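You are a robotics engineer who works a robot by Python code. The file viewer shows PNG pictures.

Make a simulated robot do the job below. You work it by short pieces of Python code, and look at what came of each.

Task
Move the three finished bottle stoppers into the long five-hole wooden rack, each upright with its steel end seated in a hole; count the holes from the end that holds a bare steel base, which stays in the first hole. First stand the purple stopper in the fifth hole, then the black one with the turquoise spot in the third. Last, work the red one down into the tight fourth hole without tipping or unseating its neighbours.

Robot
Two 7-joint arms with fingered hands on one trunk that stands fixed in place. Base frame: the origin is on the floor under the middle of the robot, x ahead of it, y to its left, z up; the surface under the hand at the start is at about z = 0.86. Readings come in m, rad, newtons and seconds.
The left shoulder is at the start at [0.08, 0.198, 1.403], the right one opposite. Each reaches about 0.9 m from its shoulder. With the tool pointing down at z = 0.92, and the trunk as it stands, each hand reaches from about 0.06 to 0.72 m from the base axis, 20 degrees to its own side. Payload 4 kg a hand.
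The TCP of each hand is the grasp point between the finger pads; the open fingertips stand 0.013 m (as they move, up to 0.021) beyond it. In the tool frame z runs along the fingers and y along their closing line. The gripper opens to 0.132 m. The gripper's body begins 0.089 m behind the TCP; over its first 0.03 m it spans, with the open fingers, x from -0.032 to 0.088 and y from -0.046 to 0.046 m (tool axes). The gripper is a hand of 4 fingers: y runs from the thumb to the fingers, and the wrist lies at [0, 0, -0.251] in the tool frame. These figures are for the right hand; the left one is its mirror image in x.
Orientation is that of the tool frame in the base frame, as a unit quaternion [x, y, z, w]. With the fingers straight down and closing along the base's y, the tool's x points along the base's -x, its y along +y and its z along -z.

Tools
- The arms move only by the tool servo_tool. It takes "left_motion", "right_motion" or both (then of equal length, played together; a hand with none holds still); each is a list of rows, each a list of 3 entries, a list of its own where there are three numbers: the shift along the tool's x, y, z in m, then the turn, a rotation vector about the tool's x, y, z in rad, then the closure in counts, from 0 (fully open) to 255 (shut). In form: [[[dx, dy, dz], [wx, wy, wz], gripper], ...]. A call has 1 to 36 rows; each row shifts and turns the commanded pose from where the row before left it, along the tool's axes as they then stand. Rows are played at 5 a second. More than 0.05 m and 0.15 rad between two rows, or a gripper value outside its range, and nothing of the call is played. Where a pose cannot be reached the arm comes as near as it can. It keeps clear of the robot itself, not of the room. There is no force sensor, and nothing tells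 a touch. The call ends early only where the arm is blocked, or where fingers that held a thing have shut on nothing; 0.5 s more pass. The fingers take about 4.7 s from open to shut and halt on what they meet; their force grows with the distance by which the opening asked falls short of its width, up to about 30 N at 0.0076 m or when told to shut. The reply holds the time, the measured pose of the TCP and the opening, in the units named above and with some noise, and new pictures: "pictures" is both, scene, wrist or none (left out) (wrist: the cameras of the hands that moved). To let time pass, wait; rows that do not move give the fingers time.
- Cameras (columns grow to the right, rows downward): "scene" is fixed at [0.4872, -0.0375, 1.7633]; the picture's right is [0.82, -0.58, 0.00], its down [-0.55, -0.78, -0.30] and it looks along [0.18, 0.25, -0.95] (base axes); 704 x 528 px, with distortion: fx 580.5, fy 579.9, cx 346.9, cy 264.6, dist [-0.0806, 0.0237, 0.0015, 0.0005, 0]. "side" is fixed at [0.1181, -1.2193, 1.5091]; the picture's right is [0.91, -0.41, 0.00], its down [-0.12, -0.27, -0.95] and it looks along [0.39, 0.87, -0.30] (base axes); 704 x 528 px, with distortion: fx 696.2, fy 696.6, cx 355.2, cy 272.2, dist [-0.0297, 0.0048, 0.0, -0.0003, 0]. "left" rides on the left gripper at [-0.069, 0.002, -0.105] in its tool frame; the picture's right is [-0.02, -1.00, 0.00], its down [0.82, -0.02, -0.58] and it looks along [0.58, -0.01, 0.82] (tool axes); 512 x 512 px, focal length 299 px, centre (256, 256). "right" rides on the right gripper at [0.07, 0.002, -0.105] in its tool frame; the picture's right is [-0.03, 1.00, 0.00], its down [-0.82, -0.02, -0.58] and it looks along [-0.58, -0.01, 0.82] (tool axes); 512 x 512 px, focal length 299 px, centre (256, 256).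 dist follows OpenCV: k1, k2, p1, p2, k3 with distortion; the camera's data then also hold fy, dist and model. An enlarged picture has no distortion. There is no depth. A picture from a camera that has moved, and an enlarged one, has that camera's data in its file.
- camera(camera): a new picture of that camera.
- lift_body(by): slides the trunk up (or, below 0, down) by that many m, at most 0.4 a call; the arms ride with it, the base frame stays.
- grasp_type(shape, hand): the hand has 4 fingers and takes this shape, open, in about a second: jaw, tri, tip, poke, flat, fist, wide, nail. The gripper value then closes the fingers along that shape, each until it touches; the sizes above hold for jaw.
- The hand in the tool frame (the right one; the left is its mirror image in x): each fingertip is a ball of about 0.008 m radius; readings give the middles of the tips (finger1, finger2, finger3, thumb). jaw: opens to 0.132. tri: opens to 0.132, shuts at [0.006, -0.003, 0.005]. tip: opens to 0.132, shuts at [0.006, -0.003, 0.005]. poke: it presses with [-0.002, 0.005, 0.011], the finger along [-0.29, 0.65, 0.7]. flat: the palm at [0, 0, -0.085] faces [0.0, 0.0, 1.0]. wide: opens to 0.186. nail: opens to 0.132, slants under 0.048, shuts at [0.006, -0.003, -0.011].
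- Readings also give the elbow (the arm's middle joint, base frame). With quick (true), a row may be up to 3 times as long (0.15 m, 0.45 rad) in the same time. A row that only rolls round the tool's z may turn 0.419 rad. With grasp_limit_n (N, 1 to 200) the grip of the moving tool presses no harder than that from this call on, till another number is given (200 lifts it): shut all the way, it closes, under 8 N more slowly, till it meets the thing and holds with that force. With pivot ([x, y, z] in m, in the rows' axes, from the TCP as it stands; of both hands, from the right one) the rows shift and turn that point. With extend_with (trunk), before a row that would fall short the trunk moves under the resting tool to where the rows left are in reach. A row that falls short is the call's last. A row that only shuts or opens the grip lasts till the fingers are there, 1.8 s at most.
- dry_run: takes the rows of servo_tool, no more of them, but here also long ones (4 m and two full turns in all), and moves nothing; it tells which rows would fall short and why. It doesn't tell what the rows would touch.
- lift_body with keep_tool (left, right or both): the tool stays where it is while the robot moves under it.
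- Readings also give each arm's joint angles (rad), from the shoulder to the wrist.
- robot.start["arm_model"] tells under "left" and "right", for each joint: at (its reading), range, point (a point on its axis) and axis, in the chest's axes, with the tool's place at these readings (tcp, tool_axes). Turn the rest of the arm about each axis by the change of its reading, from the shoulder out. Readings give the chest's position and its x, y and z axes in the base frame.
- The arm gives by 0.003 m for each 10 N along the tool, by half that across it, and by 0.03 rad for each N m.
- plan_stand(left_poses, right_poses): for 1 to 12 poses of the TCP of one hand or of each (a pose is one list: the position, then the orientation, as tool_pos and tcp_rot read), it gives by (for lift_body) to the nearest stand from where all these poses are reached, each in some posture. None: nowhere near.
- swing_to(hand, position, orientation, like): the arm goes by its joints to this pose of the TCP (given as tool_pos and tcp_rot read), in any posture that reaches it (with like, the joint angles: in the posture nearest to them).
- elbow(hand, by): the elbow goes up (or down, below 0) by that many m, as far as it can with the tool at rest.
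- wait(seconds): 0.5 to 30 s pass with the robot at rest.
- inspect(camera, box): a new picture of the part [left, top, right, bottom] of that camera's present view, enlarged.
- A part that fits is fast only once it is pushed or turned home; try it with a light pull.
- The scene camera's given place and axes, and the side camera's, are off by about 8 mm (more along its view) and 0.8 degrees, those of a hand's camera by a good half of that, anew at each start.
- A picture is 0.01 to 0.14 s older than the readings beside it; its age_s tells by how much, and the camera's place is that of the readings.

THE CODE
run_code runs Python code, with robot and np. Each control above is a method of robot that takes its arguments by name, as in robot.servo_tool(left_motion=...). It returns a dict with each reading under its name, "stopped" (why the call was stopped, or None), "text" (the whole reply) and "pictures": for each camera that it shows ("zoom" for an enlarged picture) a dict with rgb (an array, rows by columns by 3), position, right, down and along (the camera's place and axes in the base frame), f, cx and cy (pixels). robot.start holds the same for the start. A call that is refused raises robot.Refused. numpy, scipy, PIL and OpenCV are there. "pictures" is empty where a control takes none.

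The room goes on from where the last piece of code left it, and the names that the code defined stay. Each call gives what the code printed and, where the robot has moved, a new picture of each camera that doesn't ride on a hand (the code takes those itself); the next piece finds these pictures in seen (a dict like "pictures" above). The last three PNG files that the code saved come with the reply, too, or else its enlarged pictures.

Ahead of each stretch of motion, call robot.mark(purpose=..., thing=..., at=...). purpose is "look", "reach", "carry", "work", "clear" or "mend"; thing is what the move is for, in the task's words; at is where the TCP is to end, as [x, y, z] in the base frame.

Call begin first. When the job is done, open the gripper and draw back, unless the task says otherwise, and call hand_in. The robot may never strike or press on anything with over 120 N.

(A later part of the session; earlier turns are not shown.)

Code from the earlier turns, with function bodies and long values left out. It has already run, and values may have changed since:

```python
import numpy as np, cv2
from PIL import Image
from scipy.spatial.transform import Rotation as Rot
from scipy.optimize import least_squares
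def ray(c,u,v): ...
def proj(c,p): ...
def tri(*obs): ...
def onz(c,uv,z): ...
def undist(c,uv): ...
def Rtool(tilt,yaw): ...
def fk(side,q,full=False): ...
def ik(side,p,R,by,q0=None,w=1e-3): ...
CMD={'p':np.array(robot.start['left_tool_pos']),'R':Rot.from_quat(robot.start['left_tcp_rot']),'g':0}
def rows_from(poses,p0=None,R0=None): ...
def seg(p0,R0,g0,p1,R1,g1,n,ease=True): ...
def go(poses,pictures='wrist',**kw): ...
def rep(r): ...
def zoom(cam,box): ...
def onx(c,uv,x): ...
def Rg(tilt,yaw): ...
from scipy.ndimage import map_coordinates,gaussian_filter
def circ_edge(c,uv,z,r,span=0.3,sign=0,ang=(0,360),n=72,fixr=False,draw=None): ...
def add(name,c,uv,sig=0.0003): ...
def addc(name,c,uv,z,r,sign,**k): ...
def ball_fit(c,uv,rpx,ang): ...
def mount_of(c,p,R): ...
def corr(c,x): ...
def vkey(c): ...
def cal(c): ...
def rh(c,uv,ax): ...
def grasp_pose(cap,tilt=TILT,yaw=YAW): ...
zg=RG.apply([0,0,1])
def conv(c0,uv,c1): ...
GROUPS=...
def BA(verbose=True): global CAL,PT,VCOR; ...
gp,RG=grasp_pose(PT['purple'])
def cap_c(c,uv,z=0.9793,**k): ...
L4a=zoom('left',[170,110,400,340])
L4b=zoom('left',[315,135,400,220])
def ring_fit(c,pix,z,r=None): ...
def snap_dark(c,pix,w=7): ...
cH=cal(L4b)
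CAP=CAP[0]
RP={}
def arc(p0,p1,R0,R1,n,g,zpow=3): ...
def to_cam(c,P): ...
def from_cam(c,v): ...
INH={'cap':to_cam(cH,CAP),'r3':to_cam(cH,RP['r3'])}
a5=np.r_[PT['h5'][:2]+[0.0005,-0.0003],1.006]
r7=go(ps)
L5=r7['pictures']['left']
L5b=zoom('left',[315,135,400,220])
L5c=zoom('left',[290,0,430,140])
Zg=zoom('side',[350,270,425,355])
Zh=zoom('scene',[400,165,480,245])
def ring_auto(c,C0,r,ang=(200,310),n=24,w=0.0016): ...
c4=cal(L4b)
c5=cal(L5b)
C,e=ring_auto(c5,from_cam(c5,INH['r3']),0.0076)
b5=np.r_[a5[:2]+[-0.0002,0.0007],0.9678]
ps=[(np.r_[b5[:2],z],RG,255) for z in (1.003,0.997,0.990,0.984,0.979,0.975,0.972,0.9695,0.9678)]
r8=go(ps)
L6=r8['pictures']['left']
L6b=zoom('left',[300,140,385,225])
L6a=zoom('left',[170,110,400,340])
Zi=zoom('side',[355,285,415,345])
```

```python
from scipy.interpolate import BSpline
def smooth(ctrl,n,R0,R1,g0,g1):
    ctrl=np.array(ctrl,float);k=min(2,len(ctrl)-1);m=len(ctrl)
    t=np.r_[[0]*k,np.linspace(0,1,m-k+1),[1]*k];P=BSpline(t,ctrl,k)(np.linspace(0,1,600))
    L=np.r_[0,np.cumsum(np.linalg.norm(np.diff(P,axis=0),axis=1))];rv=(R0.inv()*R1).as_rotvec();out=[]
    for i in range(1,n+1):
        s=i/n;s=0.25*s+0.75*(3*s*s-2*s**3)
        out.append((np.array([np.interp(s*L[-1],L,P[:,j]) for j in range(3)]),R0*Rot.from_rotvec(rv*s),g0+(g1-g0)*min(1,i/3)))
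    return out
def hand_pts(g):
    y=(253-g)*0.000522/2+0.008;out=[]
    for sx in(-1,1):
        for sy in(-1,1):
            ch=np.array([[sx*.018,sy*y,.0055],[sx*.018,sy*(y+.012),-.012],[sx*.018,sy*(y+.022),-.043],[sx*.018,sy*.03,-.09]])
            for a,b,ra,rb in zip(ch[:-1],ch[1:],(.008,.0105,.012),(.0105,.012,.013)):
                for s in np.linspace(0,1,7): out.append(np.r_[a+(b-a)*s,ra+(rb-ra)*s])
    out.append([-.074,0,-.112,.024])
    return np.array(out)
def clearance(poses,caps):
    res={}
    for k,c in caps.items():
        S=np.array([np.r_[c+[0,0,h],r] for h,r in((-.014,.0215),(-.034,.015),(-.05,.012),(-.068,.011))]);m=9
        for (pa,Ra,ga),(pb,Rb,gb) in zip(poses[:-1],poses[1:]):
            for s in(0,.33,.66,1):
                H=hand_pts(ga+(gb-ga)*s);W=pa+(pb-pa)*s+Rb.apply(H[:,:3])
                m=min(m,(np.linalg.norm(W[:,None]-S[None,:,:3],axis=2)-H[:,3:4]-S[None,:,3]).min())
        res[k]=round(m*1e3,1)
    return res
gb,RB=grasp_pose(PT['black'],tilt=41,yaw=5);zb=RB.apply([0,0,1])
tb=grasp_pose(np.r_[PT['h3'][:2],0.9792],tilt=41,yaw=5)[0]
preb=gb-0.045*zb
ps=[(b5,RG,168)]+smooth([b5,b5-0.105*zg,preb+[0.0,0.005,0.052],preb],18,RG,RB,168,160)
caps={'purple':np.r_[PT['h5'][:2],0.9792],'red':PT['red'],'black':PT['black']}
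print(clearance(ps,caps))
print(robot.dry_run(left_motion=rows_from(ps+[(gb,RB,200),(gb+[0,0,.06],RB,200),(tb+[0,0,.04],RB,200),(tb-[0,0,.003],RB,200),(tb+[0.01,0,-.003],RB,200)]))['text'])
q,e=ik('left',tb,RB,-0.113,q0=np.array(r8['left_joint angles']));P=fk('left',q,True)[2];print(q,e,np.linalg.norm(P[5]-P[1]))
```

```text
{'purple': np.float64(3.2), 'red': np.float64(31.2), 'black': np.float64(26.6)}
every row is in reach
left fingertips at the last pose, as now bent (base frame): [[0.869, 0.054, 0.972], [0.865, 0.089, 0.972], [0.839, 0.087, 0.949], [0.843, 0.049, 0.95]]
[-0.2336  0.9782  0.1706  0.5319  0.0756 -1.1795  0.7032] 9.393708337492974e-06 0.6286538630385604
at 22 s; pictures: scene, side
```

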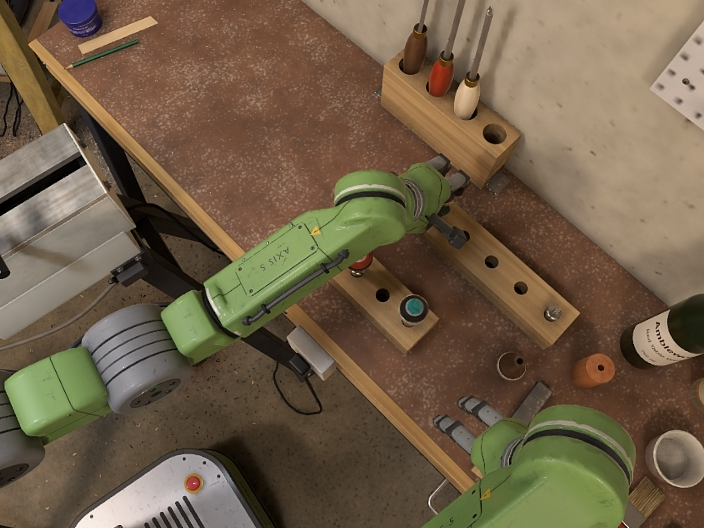

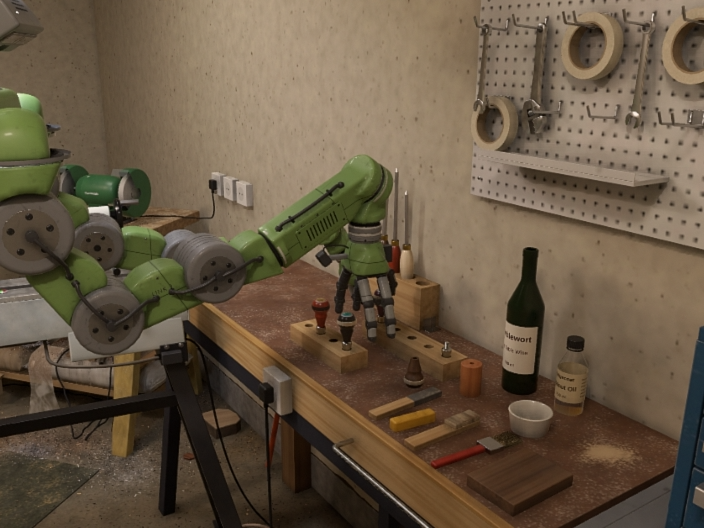

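```python
back=b5-0.04*zg
robot.mark(purpose='clear',thing='purple stopper',at=[float(x) for x in back])
r9=go([(b5,RG,160)]+seg(b5,RG,160,back,RG,160,5))
L7=r9['pictures']['left'];L7['cam']='left';L7a=zoom('left',[215,140,345,270])
qp=cap_c(L7a,proj(cal(L7a),caps['purple']));pp=onz(cal(L7a),qp,0.9792);print('purple cap rel h5',pp-PT['h5'])
assert np.linalg.norm((pp-PT['h5'])[:2])<0.012
robot.mark(purpose='reach',thing='black stopper with the turquoise spot',at=[float(x) for x in gb])
ps=smooth([back,back-0.045*zg,preb+[0.005,0.008,0.04],preb],14,RG,RB,160,160)
cl_=clearance(ps,caps);print(cl_);assert min(cl_.values())>12
r10=go(ps)
L8=r10['pictures']['left'];L8['cam']='left';L8a=zoom('left',[215,140,345,270]);Zj=zoom('scene',[400,160,520,280])
qb_=cap_c(L8a,proj(cal(L8a),PT['black']));print(onz(cal(L8a),qb_,0.9792),PT['black'])
Image.fromarray(np.vstack([np.hstack([L7['rgb'],L7a['rgb']]),np.hstack([L8['rgb'],L8a['rgb']])])).save('a.png');Image.fromarray(Zj['rgb']).save('b.png')
```

```text
t 24.9 stopped None pos [0.7974 0.1849 0.9972] err mm [-1.6  0.7 -1.2] rot err deg [ 0.12 -0.15 -0.21] w 0.0489
  tips [[-0.0177, 0.0333, 0.0055], [0.0189, 0.0328, 0.0062], [0.0179, -0.0316, 0.0047], [-0.0193, -0.0328, 0.0055]] q [-0.072, 0.59, 0.524, 0.855, 0.288, -1.525, 0.672] chest [0.0041, 0.0006, 1.2884]
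  cap left [114.2 272.4] 24.84 0.09 1.0
purple cap rel h5 [-0.0001 -0.0025  0.0795]
{'purple': np.float64(25.9), 'red': np.float64(28.0), 'black': np.float64(19.7)}
t 28.6 stopped None pos [0.6492 0.0685 1.0021] err mm [-1.4  0.9  0.5] rot err deg [ 0.16  0.01 -0.1 ] w 0.0489
  tips [[-0.0177, 0.0333, 0.0055], [0.0189, 0.0328, 0.0062], [0.0179, -0.0316, 0.0047], [-0.0193, -0.0328, 0.0055]] q [-0.344, 0.028, 0.86, 1.304, 0.305, -1.845, 0.927] chest [0.0035, 0.0001, 1.2884]
  cap left [108.1 252.8] 25.09 0.12 1.0
[0.6812 0.0694 0.9792] [0.6818 0.0703 0.9792]
at 29 s; pictures: scene, side, a.png, b.png
```

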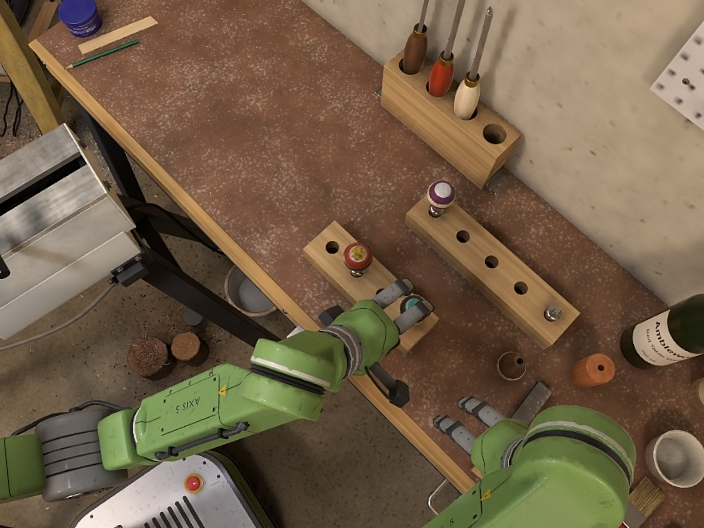

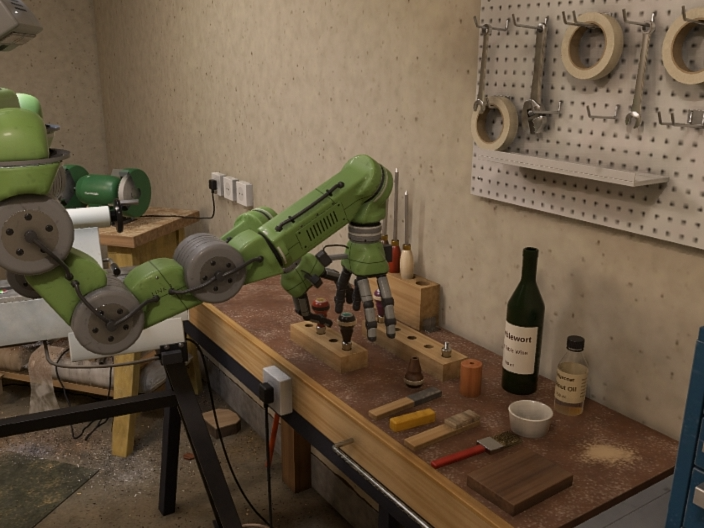

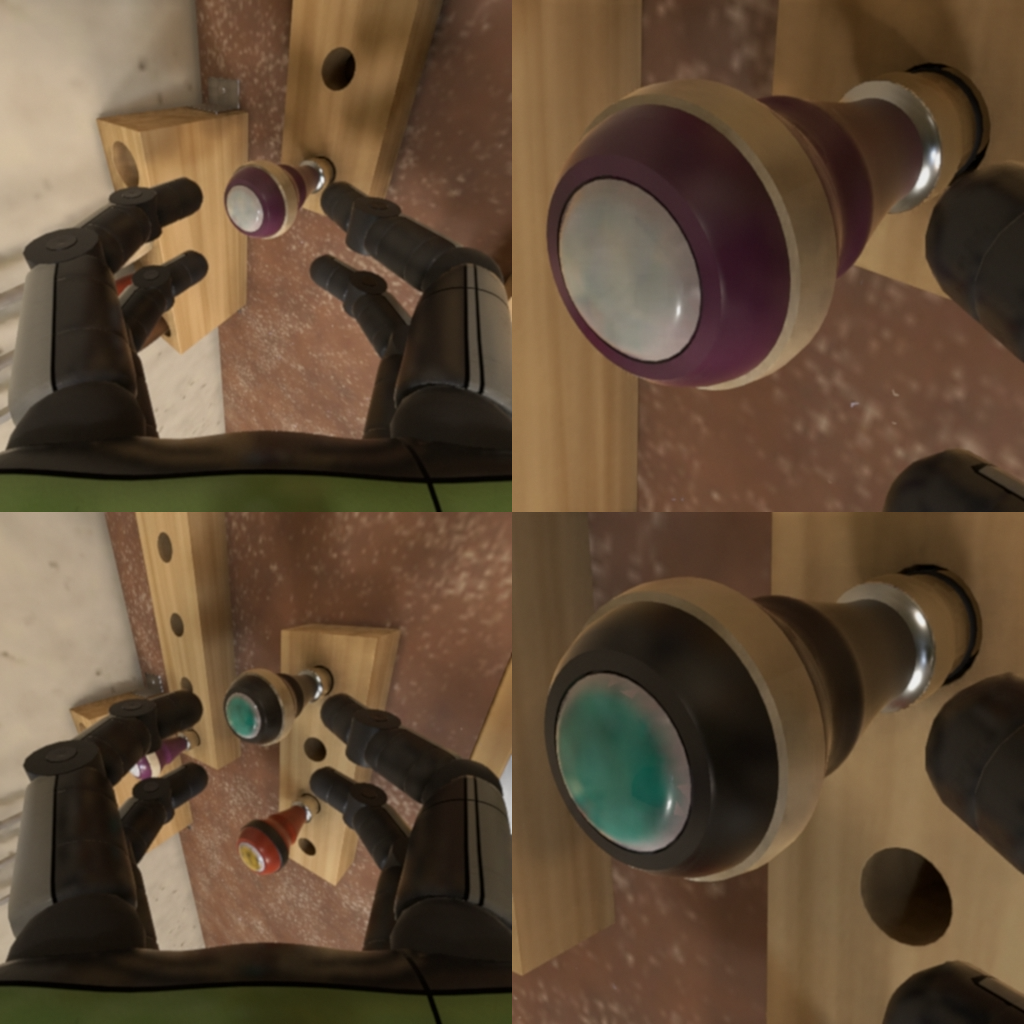

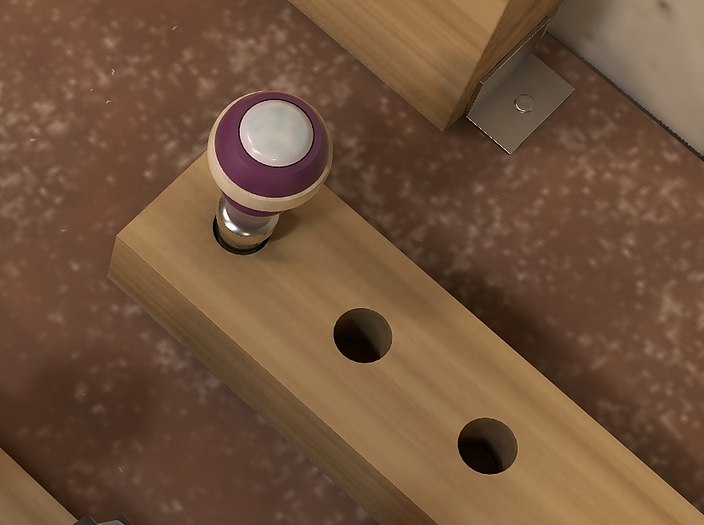

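```python
qq=cap_c(Zj,(276,132));print('purple cap (scene) rel h5',onz(cal(Zj),qq,0.9792)-PT['h5'])
for k,uv in(('h4',(362,335)),('h3',(487,445))):
    q,r_,e,i=circ_edge(cal(Zj),uv,0.8997,0.0105,sign=1);print(k,onz(cal(Zj),q,0.8997)-PT[k],r_*2)
gb2=gb+[0.001,-0.001,0.0005]
r11=go(seg(CMD['p'],RB,160,gb2,RB,180,6)+[(gb2,RB,184),(gb2,RB,255)],grasp_limit_n=14)
L9=r11['pictures']['left'];L9['cam']='left'
assert 0.018<r11['left_gripper_width']<0.03
robot.mark(purpose='carry',thing='black stopper with the turquoise spot',at=[float(x) for x in tb])
r12=go([(gb2+[0,0,h],RB,255) for h in (0.002,0.007,0.014,0.023,0.033,0.042,0.048)])
L10=r12['pictures']['left'];L10['cam']='left'
L10a=zoom('left',[170,110,400,340]);L10b=zoom('left',[315,135,400,220]);Zk=zoom('side',[315,285,375,355])
Image.fromarray(np.vstack([np.hstack([L9['rgb'],L10['rgb']]),np.hstack([L10a['rgb'],L10b['rgb']])])).save('a.png');Image.fromarray(Zk['rgb']).resize((1408,1050),Image.LANCZOS).save('b.png')
```

```text
cap scene [275.9 132.6] 24.92 0.05 1.0
purple cap (scene) rel h5 [ 0.0004 -0.0002  0.0795]
h4 [-0.0001 -0.0001  0.    ] 0.021404423142601915
h3 [-0.0001 -0.0002  0.0001] 0.021449098775293034
t 31.6 stopped None pos [0.6815 0.0721 0.9652] err mm [ 0.5  3.  -2.9] rot err deg [-0.02 -0.03 -0.08] w 0.0216
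  tips [[-0.0179, 0.0179, 0.0052], [0.0178, 0.0189, 0.0046], [0.0176, -0.0205, 0.0043], [-0.0207, -0.0161, 0.0043]] q [-0.312, 0.115, 0.757, 1.203, 0.248, -1.682, 0.862] chest [0.0038, -0.0, 1.2884]
t 33.5 stopped None pos [0.6788 0.069  1.0143] err mm [-2.2 -0.1 -1.8] rot err deg [ 0.16  0.01 -0.1 ] w 0.0222
  tips [[-0.0179, 0.0179, 0.0052], [0.0181, 0.0193, 0.0037], [0.0176, -0.0205, 0.0043], [-0.0207, -0.0161, 0.0043]] q [-0.318, 0.143, 0.841, 1.197, 0.311, -1.824, 0.901] chest [0.0038, 0.0001, 1.2884]
at 34 s; pictures: scene, side, a.png, b.png
```

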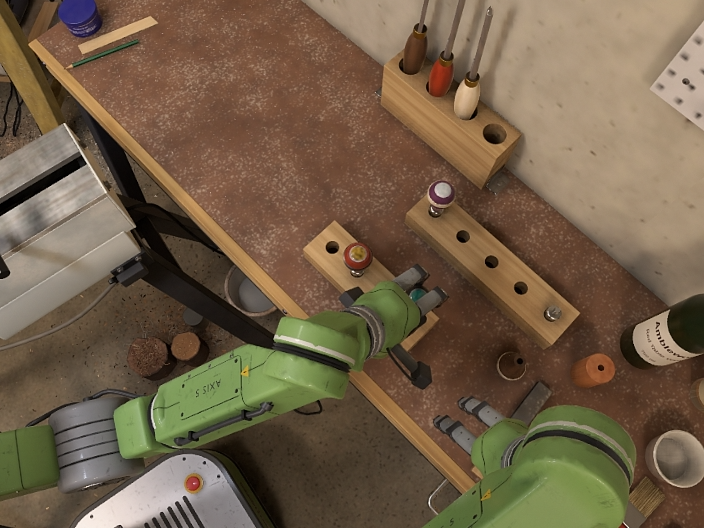

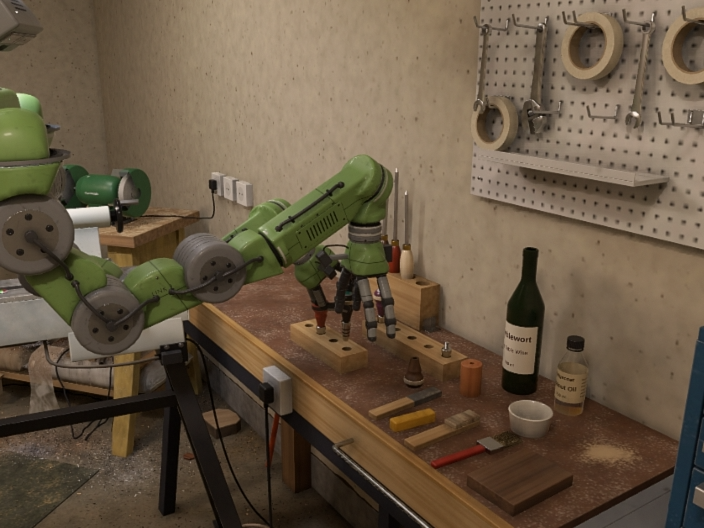

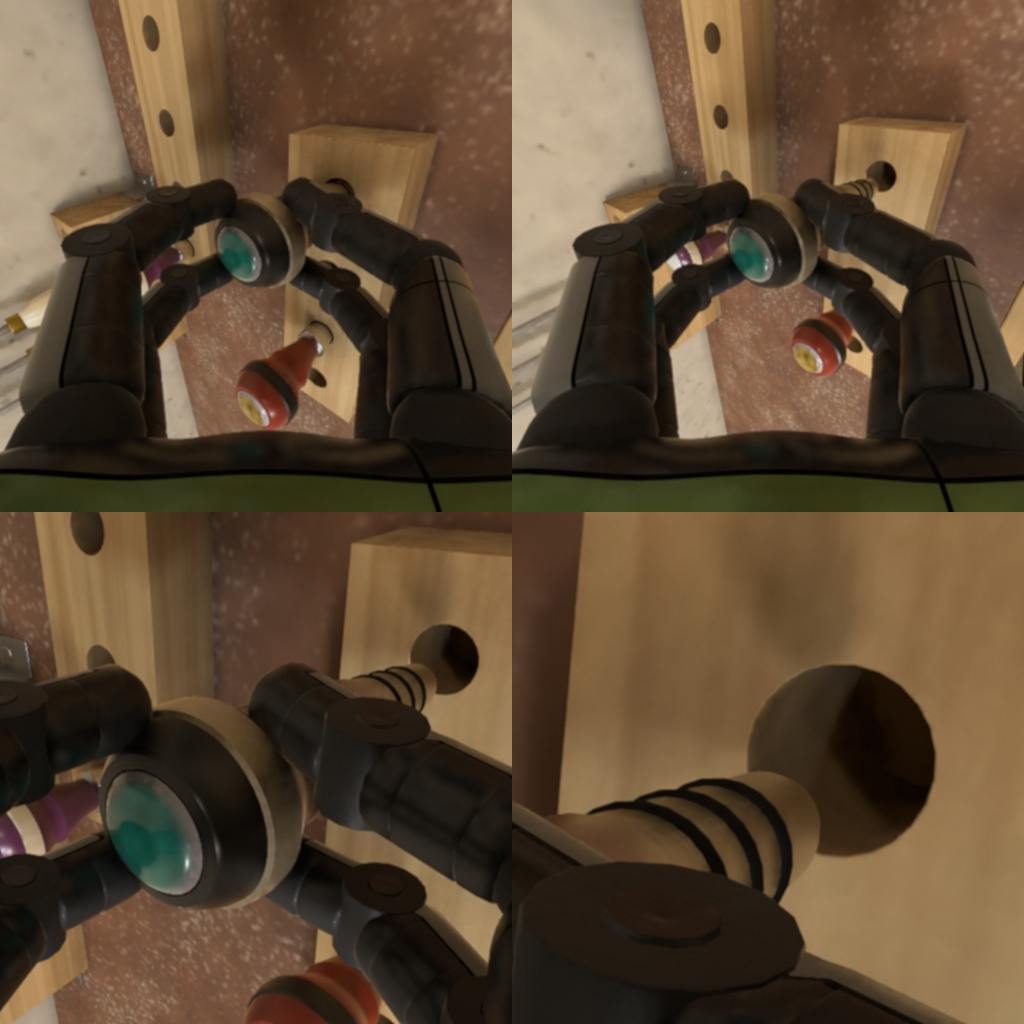

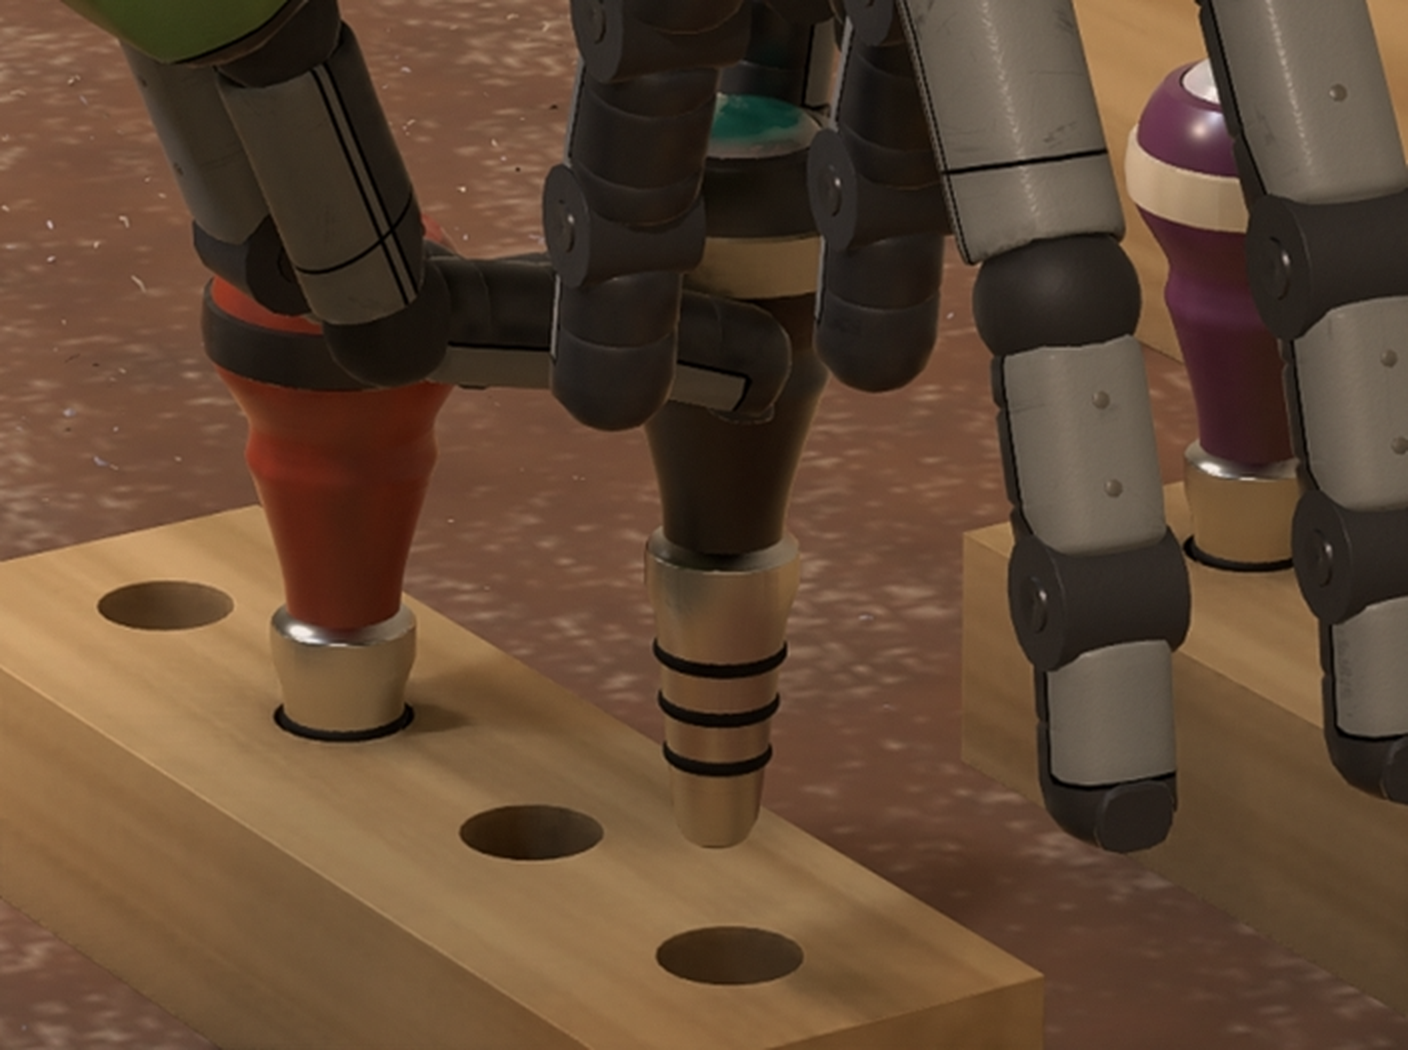

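```python
L10c=zoom('left',[150,10,280,140])
addc('sb',L10b,(329,247),0.898,0.0105,1,ang=(130,380),span=0.15);addc('sb',Zk,(365,477),0.898,0.0105,1);GROUPS[1][0].append('sb')
addc('h2',L10c,conv(L10,(200,38),L10c),0.898,0.0105,1);addc('h3',L10c,conv(L10,(208,117),L10c),0.898,0.0105,1)
L10d=zoom('left',[260,305,350,395]);addc('red',L10d,conv(L10,(296,359),L10d),0.977,0.012,-1,span=0.2)
BA()
cH=cal(L10b);cS=cal(Zk)
capq=cap_c(L10a,(153,321),z=1.027);caps_=cap_c(Zk,(368,65),z=1.027,ang=(230,345),fixr=True)
CAP,res=tri((cal(L10a),capq),(cS,caps_));print('cap',CAP,res)
RP={}
for k,s,r_,dz in(('r3',(718,754),.0076,0),('r2',(719,703),.0086,.0078),('r1',(720.5,650),.0096,.0157)):
    s=np.array(s)/2-.25;P=tri((cH,(205,345)),(cS,s))[0] if k=='r3' else RP['r3']+[0,0,dz]
    for it in range(3):
        C,e=ring_auto(cH,P,r_);P,res=tri((cH,proj(cH,C)),(cS,s))
    RP[k]=P;print(k,P,res,e,'rel cap',P-CAP)
ax=CAP-RP['r3'];ax/=np.linalg.norm(ax);print('tilt deg',np.degrees(ax[:2]),'cap rel cmd',CAP-CMD['p'],'r3 rel cmd',RP['r3']-CMD['p'],VCOR[vkey(L10)])
im=L10b['rgb'].copy()
for k,r_ in(('r3',.0076),('r2',.0086),('r1',.0096)):
    for a in np.linspace(0,6.28,40): cv2.circle(im,tuple(int(v) for v in proj(cH,RP[k]+r_*np.array([np.cos(a),np.sin(a),0])).round()),1,(0,255,0),-1)
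Image.fromarray(im).save('a.png')
```

```text
sb left (329, 247) [325.6 250.2] d mm 21.21 rms 0.04 inl 1.0
sb side (365, 477) [364.4 477.4] d mm 21.35 rms 0.13 inl 1.0
h2 left (np.float64(199.4), np.float64(109.8)) [199.2 111.8] d mm 20.79 rms 0.08 inl 1.0
h3 left (np.float64(230.5), np.float64(420.8)) [232.4 422.1] d mm 20.81 rms 0.06 inl 1.0
red left (np.float64(207.1), np.float64(305.6)) [203.2 299.3] d mm 24.77 rms 0.14 inl 0.83
cost 30.70456057286635 118 tipoff [0.0002 0.0007]
scene [ 0.0042 -0.001   0.0066  0.0121 -0.0012 -0.0013] [0.002  0.0021 0.0024 0.0025 0.0024 0.002 ]
side [-0.0002 -0.0051 -0.0116  0.0012  0.0048 -0.005 ] [0.0036 0.0028 0.0045 0.0017 0.0022 0.0017]
left [-0.0023  0.0015 -0.005   0.0035 -0.001  -0.004 ] [0.0003 0.0006 0.001  0.0019 0.0019 0.002 ]
right [ 0.0004 -0.0016  0.005   0.0047  0.0014  0.0009] [0.0021 0.0022 0.0019 0.0046 0.0048 0.004 ]
black [0.6817 0.0697 0.9789] [0.8 0.6 0.9]
h2 [0.8543 0.0094 0.8989] [1.  0.8 1.1]
h3 [0.8445 0.0688 0.8989] [1.  0.7 1.1]
h4 [0.8346 0.128  0.8989] [0.9 0.6 1.1]
h5 [0.8247 0.1874 0.8989] [0.9 0.5 1.1]
lc1 [0.8543 0.2233 0.8989] [1.  0.7 1.1]
lc2 [0.7852 0.2121 0.8989] [0.9 0.6 1.1]
lc3 [ 0.9035 -0.0747  0.8989] [1.4 1.1 1.1]
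lc4 [ 0.835  -0.0859  0.8989] [1.3 1.2 1.1]
purple [0.6546 0.2325 0.9791] [0.7 0.4 0.9]
red [0.6636 0.1783 0.979 ] [0.7 0.4 0.9]
sb [0.6815 0.0692 0.8993] [0.8 0.6 1. ]
sc1 [0.6153 0.2568 0.8993] [0.8 0.6 1. ]
sc2 [0.6514 0.0338 0.8993] [1.  0.9 1. ]
sc3 [0.7208 0.045  0.8993] [1. 1. 1.]
sh [0.6725 0.1239 0.8992] [0.7 0.5 1. ]
sp [0.6545 0.2325 0.8993] [0.7 0.5 1. ]
  cap left [150.7 322.5] 25.67 0.2 0.9305555555555556
  cap side [366.6  64.5] 24.8 0.28 0.8055555555555556
cap [0.6814 0.0684 1.0281] [0. 0.]
r3 [0.68   0.0703 0.9311] [0. 0.] 0.00028440324813064675 rel cap [-0.0014  0.0019 -0.097 ]
r2 [0.6802 0.0703 0.9392] [0.0001 0.0001] 0.000308041491979431 rel cap [-0.0012  0.0018 -0.0889]
r1 [0.6804 0.0702 0.9475] [0.0001 0.0001] 0.00030919222609434113 rel cap [-0.001   0.0017 -0.0806]
Traceback (most recent call last):
  File "code27", line 16, in <module>
    ax=CAP-RP['r3'];ax/=np.linalg.norm(ax);print('tilt deg',np.degrees(ax[:2]),'cap rel cmd',CAP-CMD['p'],'r3 rel cmd',RP['r3']-CMD['p'],VCOR[vkey(L10)])
                                                                                                                                         ~~~~^^^^^^^^^^^
KeyError: (np.float64(0.6176), np.float64(-0.0079), np.float64(1.0949))
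at 34 s; pictures: 161_zoom.png, 162_zoom.png
```

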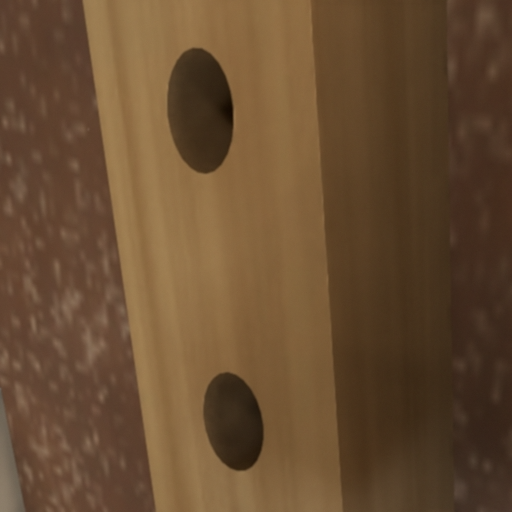

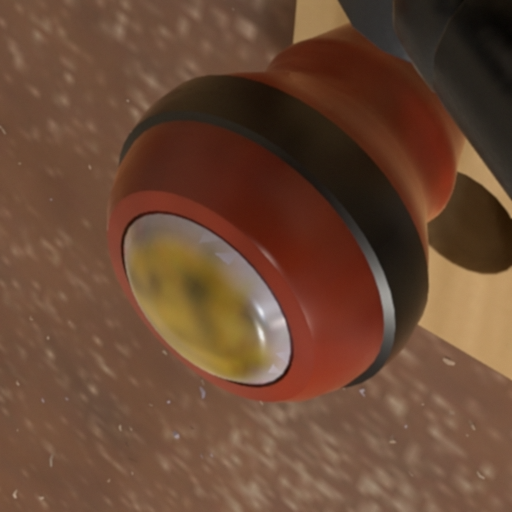

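```python
print([vkey(c) for c in (L10,L10a,L10b,L10c)])
ax=CAP-RP['r3'];ax/=np.linalg.norm(ax);print('tilt deg',np.degrees(ax[:2]),'cap rel cmd',CAP-CMD['p'],'r3 rel cmd',RP['r3']-CMD['p'])
dR=Rot.from_rotvec(np.cross(ax,[0,0,1]));RB2=dR*RB
off3=dR.apply(RP['r3']-CMD['p'])
INH={'cap':to_cam(cH,CAP),'r3':to_cam(cH,RP['r3'])}
a3=PT['h3']+[0,0,0.021]-off3+[-0.0005,0.0003,0];print(a3)
ps=arc(CMD['p'].copy(),a3,RB,RB2,11,255)
t=robot.dry_run(left_motion=rows_from(ps+[(a3-[0,0,0.04],RB2,255)]))['text'];print(t);assert t.startswith('every')
r13=go(ps)
L11=r13['pictures']['left'];L11['cam']='left'
L11b=zoom('left',[315,135,400,220]);L11c=zoom('left',[290,0,430,140]);Zl=zoom('side',[380,285,445,360])
Image.fromarray(np.vstack([np.hstack([L11['rgb'],L11c['rgb']]),np.hstack([L10b['rgb'],L11b['rgb']])])).save('a.png');Image.fromarray(Zl['rgb']).resize((1408,1050),Image.LANCZOS).save('b.png')
print(proj(cal(L11b),PT['h3']),proj(cal(L11c),PT['h2']),{k:from_cam(cal(L11b),v)-PT['h3'] for k,v in INH.items()})
```

```text
[(np.float64(0.6176), np.float64(-0.0079), np.float64(1.0949)), (np.float64(0.6177), np.float64(-0.0078), np.float64(1.0952)), (np.float64(0.6177), np.float64(-0.0078), np.float64(1.0952)), (np.float64(0.6177), np.float64(-0.0078), np.float64(1.0952))]
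tilt deg [ 0.8307 -1.1071] cap rel cmd [ 0.0004 -0.0007  0.012 ] r3 rel cmd [-0.001   0.0012 -0.085 ]
[0.8437 0.0695 1.0049]
every row is in reach
left fingertips at the last pose, as now bent (base frame): [[0.861, 0.054, 0.973], [0.858, 0.09, 0.974], [0.83, 0.087, 0.947], [0.836, 0.05, 0.951]]
t 36.3 stopped None pos [0.8446 0.0709 1.0028] err mm [ 0.9  1.4 -2.1] rot err deg [-0.01 -0.01 -0.07] w 0.0222
  tips [[-0.0179, 0.0179, 0.0052], [0.0181, 0.0193, 0.0037], [0.0176, -0.0205, 0.0043], [-0.0207, -0.0161, 0.0043]] q [-0.227, 0.904, 0.326, 0.557, 0.138, -1.279, 0.709] chest [0.0045, 0.0001, 1.2888]
[299.9621 300.4809] [341.9616 285.0587] {'cap': array([0.0017, 0.0011, 0.1163]), 'r3': array([0.0015, 0.0004, 0.0193])}
at 36 s; pictures: scene, side, a.png, b.png
```

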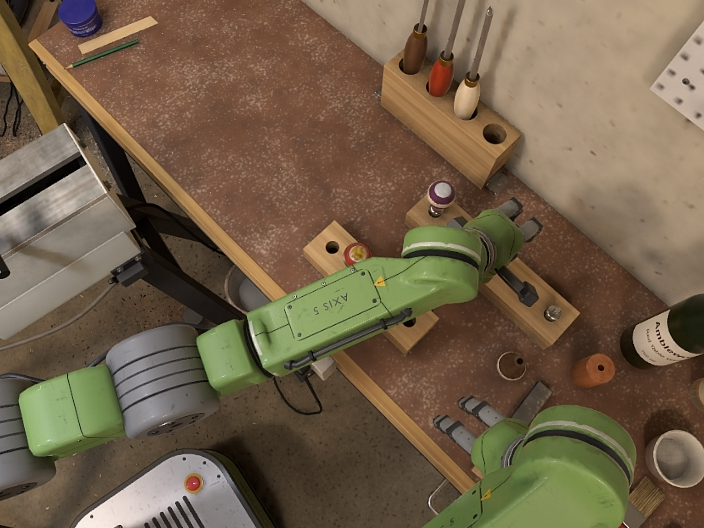

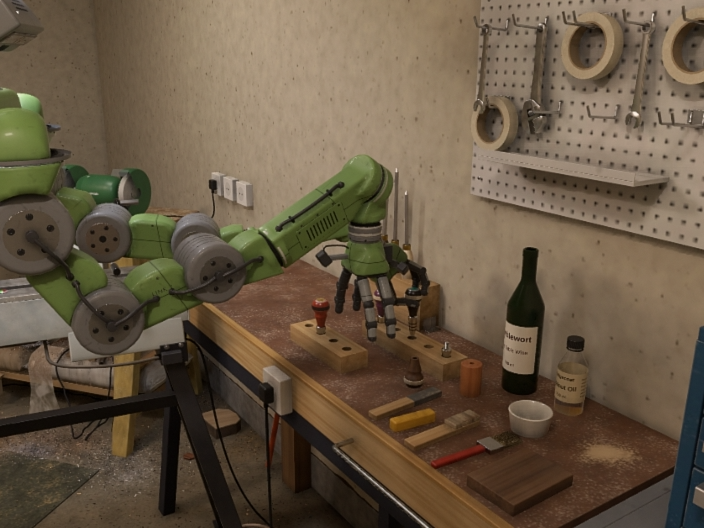

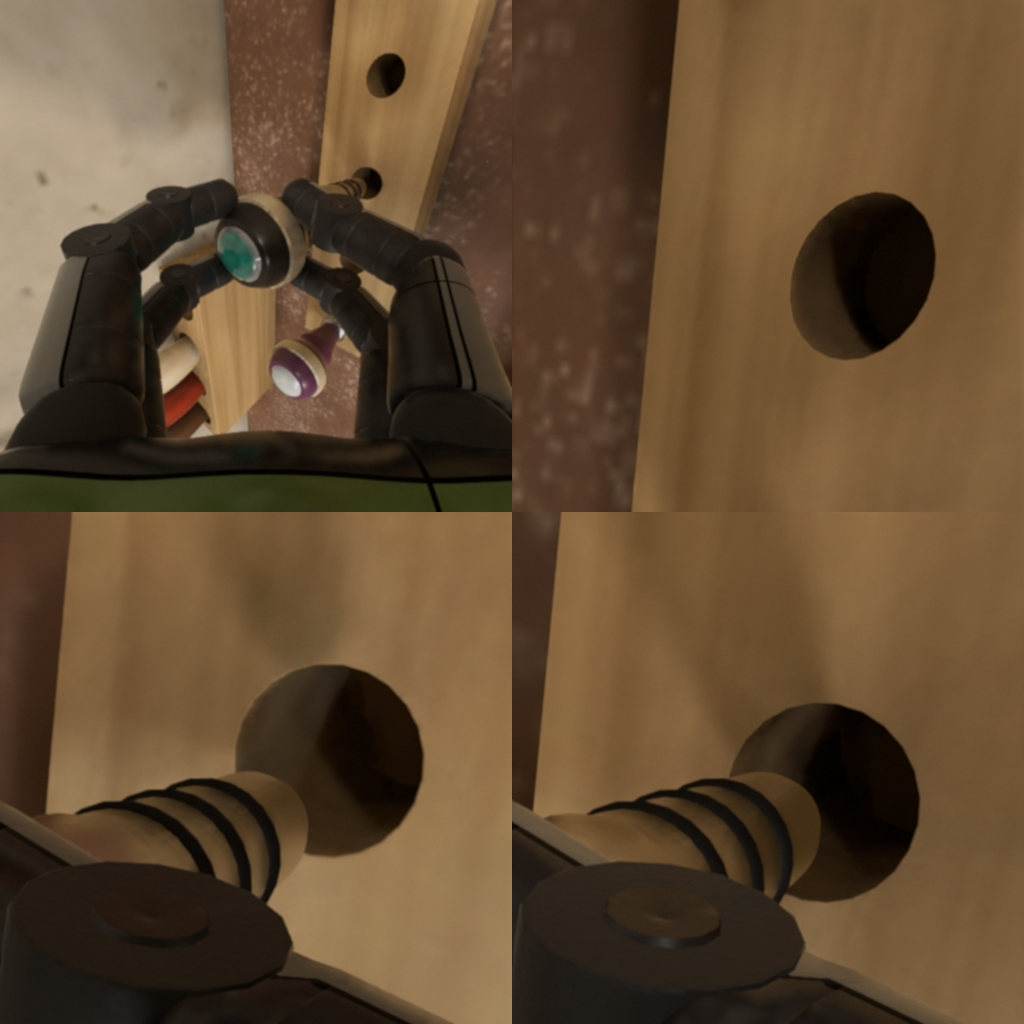

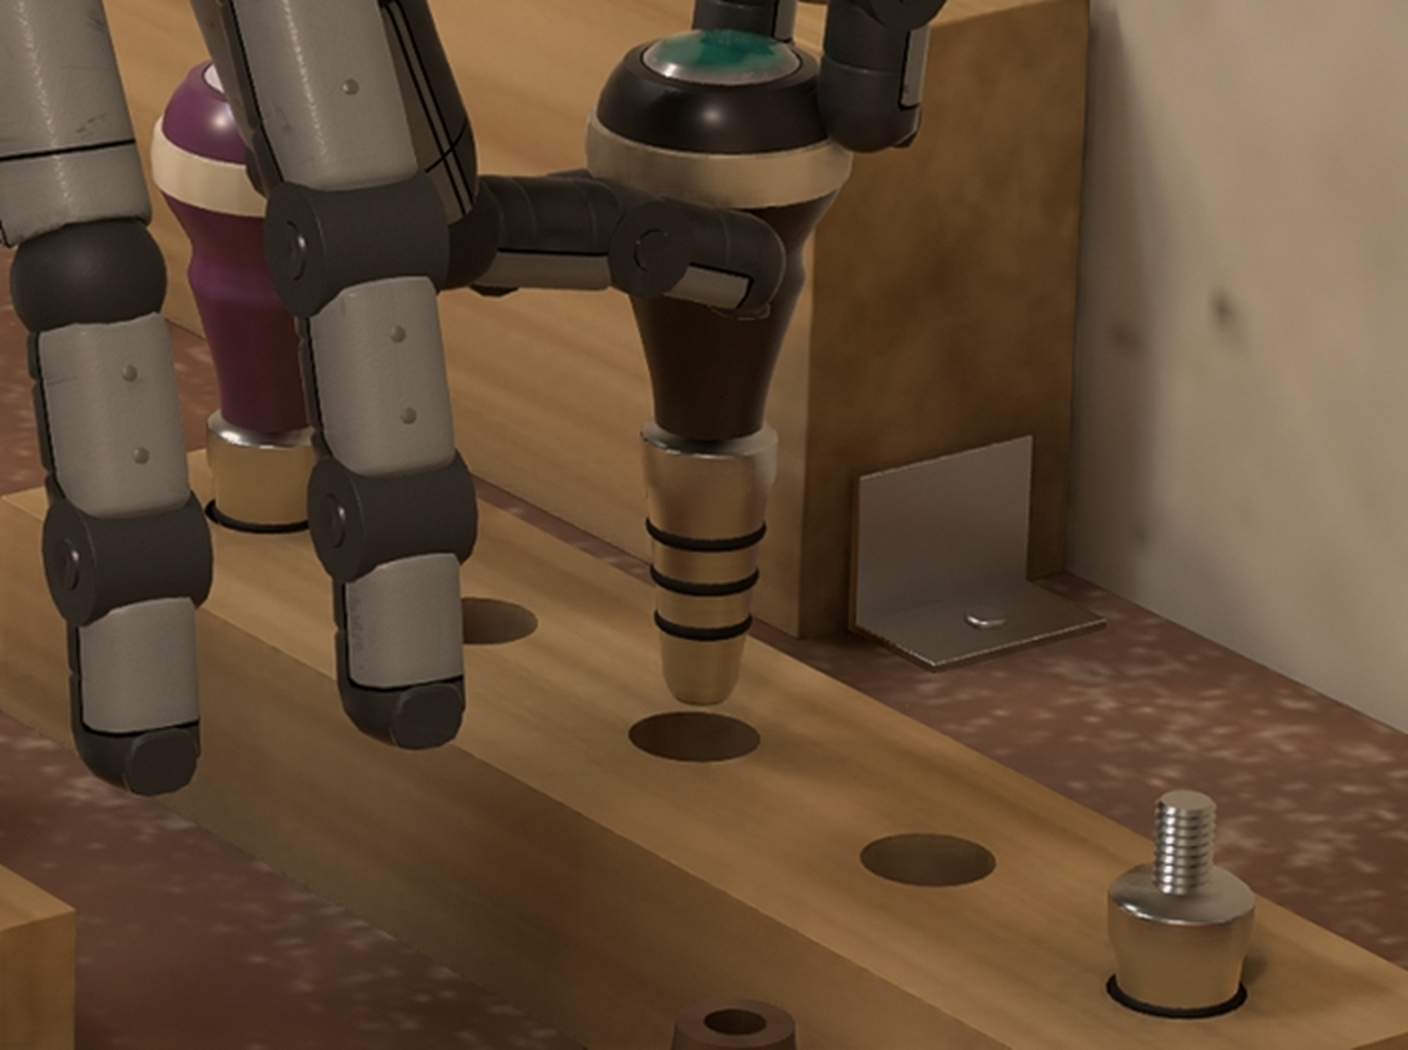

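```python
cH=cal(L11b);cS=cal(Zl)
qh=circ_edge(cH,(310,290),0.899,0.0105,sign=1,ang=(150,370),span=0.15);qs=circ_edge(cS,(347,368),0.899,0.0105,sign=1);print(qh,qs)
H,res=tri((cH,qh[0]),(cS,qs[0]));print(H,res,PT['h3'])
P=from_cam(cH,INH['r3'])
for it in range(3):
    C,e=ring_auto(cH,P,.0076);P,res=tri((cH,proj(cH,C)),(cS,(703.5/2-.25,619/2-.25)))
print('r3 rel hole',(P-H)*1e3,res)
L11a=zoom('left',[170,110,400,340])
CAP,res=tri((cal(L11a),cap_c(L11a,(151,322),z=1.015)),(cS,cap_c(Zl,(361,29),z=1.015,ang=(150,345))));print('cap rel hole',(CAP-H)*1e3,res)
```

```text
(array([306.5924, 292.2212]), np.float64(0.01072342532751784), np.float64(3.241930747762867e-05), np.float64(0.9861111111111112)) (array([346.7301, 367.9524]), np.float64(0.010757778703850526), np.float64(0.00011010948523976926), np.float64(1.0))
[0.8439 0.0674 0.8995] [0. 0.] [0.8445 0.0688 0.8989]
r3 rel hole [ 1.6146  1.2476 19.9644] [0.0001 0.0001]
  cap left [150.9 322.5] 25.11 0.15 1.0
  cap side [360.   29.2] 24.97 0.19 0.9027777777777778
cap rel hole [  1.5884   1.5714 116.5665] [0.0001 0.0001]
at 36 s; pictures: 169_zoom.png
```

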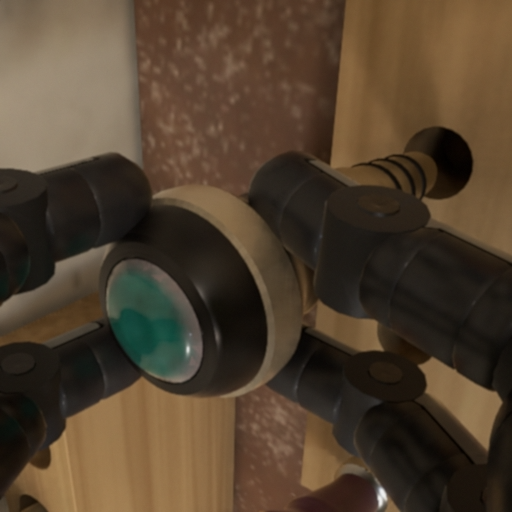

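```python
b3=np.r_[a3[:2]+[-0.0014,-0.0012],0.9675]
r14=go([(np.r_[b3[:2],z],RB2,255) for z in (1.002,0.996,0.989,0.983,0.978,0.974,0.971,0.969,0.9675)])
L12=r14['pictures']['left'];L12['cam']='left'
L12b=zoom('left',[300,140,385,225]);L12a=zoom('left',[170,110,400,340]);Zm=zoom('side',[380,285,445,360])
Image.fromarray(np.hstack([L12a['rgb'],L12b['rgb']])).save('a.png');Image.fromarray(Zm['rgb']).save('b.png')
qa=cap_c(L12a,(151,322));qs_=cap_c(Zm,proj(cal(Zm),H+[0,0,0.0797]),ang=(150,345))
print((tri((cal(L12a),qa),(cal(Zm),qs_))[0]-H)*1e3,rh(cal(Zm),qs_,H))
```

```text
t 39.2 stopped None pos [0.8415 0.0694 0.9672] err mm [-0.8  1.1 -0.3] rot err deg [-0.08 -0.09 -0.1 ] w 0.022
  tips [[-0.0179, 0.0179, 0.0052], [0.0181, 0.0193, 0.0037], [0.0176, -0.0205, 0.0043], [-0.0207, -0.0161, 0.0043]] q [-0.23, 0.888, 0.272, 0.564, 0.103, -1.201, 0.703] chest [0.0061, 0.0001, 1.2858]
  cap left [151.1 322.8] 25.29 0.2 1.0
  cap side [350.9 137.8] 25.03 0.17 0.9305555555555556
[ 0.4458  2.603  79.4561] (np.float64(1.1), np.float64(80.2))
at 39 s; pictures: scene, side, a.png, b.png
```

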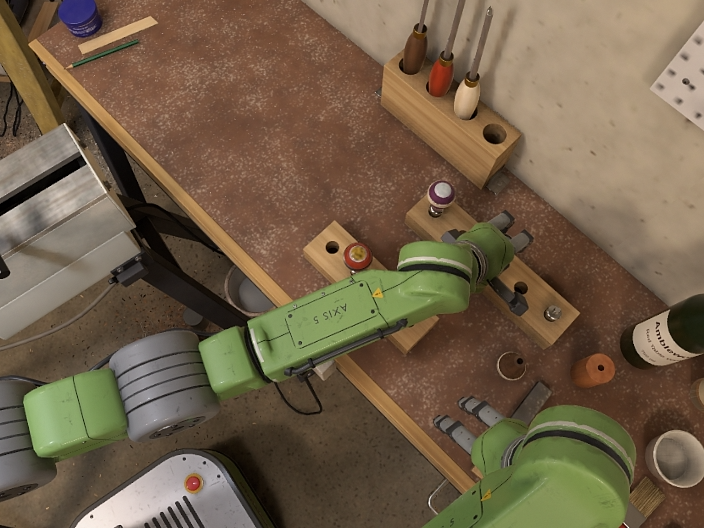

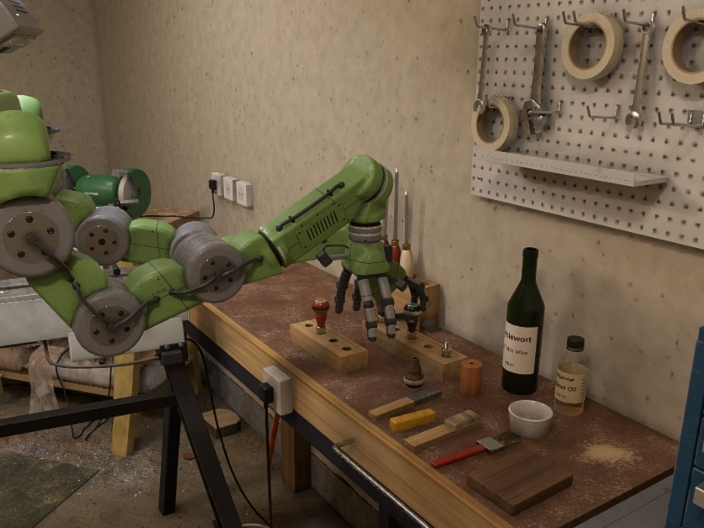

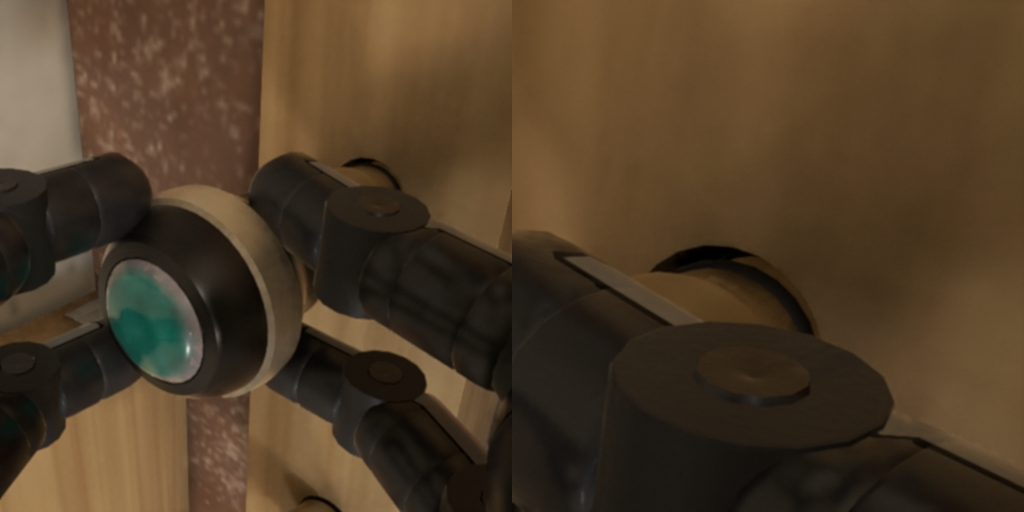

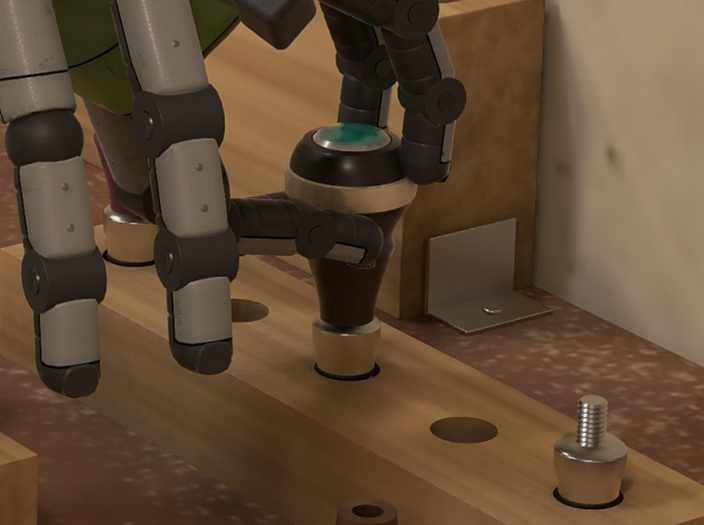

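```python
zb2=RB2.apply([0,0,1]);back=b3-0.04*zb2
gr,RR=grasp_pose(PT['red'],tilt=40,yaw=9.4);zr=RR.apply([0,0,1]);prer=gr-0.045*zr
caps={'purple':np.r_[PT['h5'][:2],0.9792],'red':PT['red'],'black':np.r_[PT['h3'][:2],0.9792]}
ps2=smooth([back,back-0.045*zb2,prer+[0.008,-0.008,0.043],prer],14,RB2,RR,160,160)
cl_=clearance(ps2,caps);print(cl_);assert min(cl_.values())>12
robot.mark(purpose='clear',thing='black stopper with the turquoise spot',at=[float(x) for x in back])
r15=go([(b3,RB2,160)]+seg(b3,RB2,160,back,RB2,160,5))
L13=r15['pictures']['left'];L13['cam']='left';L13a=zoom('left',[215,140,345,270])
qp=cap_c(L13a,proj(cal(L13a),caps['black']));pp=onz(cal(L13a),qp,0.9792);print('black cap rel h3',pp-PT['h3'])
assert np.linalg.norm((pp-PT['h3'])[:2])<0.012
robot.mark(purpose='reach',thing='red stopper',at=[float(x) for x in gr])
r16=go(ps2)
L14=r16['pictures']['left'];L14['cam']='left';L14a=zoom('left',[215,140,345,270]);Zn=zoom('scene',[400,165,590,355])
qb_=cap_c(L14a,proj(cal(L14a),PT['red']));print(onz(cal(L14a),qb_,0.9792),PT['red'])
Image.fromarray(np.vstack([np.hstack([L13['rgb'],L13a['rgb']]),np.hstack([L14['rgb'],L14a['rgb']])])).save('a.png');Image.fromarray(Zn['rgb']).save('b.png')
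```

```text
{'purple': np.float64(82.2), 'red': np.float64(22.4), 'black': np.float64(28.0)}
t 42.1 stopped None pos [0.8143 0.0681 0.9948] err mm [-1.5  1.5 -2.5] rot err deg [-0.16 -0.02 -0.12] w 0.049
  tips [[-0.0181, 0.0327, 0.0057], [0.0185, 0.0332, 0.0044], [0.0187, -0.0329, 0.0047], [-0.0177, -0.033, 0.0051]] q [-0.244, 0.716, 0.456, 0.71, 0.178, -1.396, 0.745] chest [0.0058, 0.0001, 1.2858]
  cap left [ 91.5 270.9] 26.23 0.25 0.4861111111111111
black cap rel h3 [-0.0003 -0.0013  0.0803]
t 45.9 stopped None pos [0.6328 0.1742 1.0015] err mm [-0.6  0.9 -0.4] rot err deg [0.17 0.03 0.07] w 0.049
  tips [[-0.0181, 0.0327, 0.0057], [0.0185, 0.0332, 0.0044], [0.0187, -0.0329, 0.0047], [-0.0177, -0.033, 0.0051]] q [-0.129, -0.122, 0.979, 1.374, 0.414, -1.885, 0.831] chest [0.0049, -0.0009, 1.2864]
  cap left [109.7 258.8] 24.94 0.08 1.0
[0.663  0.1768 0.9792] [0.6636 0.1783 0.979 ]
at 46 s; pictures: scene, side, a.png, b.png
```

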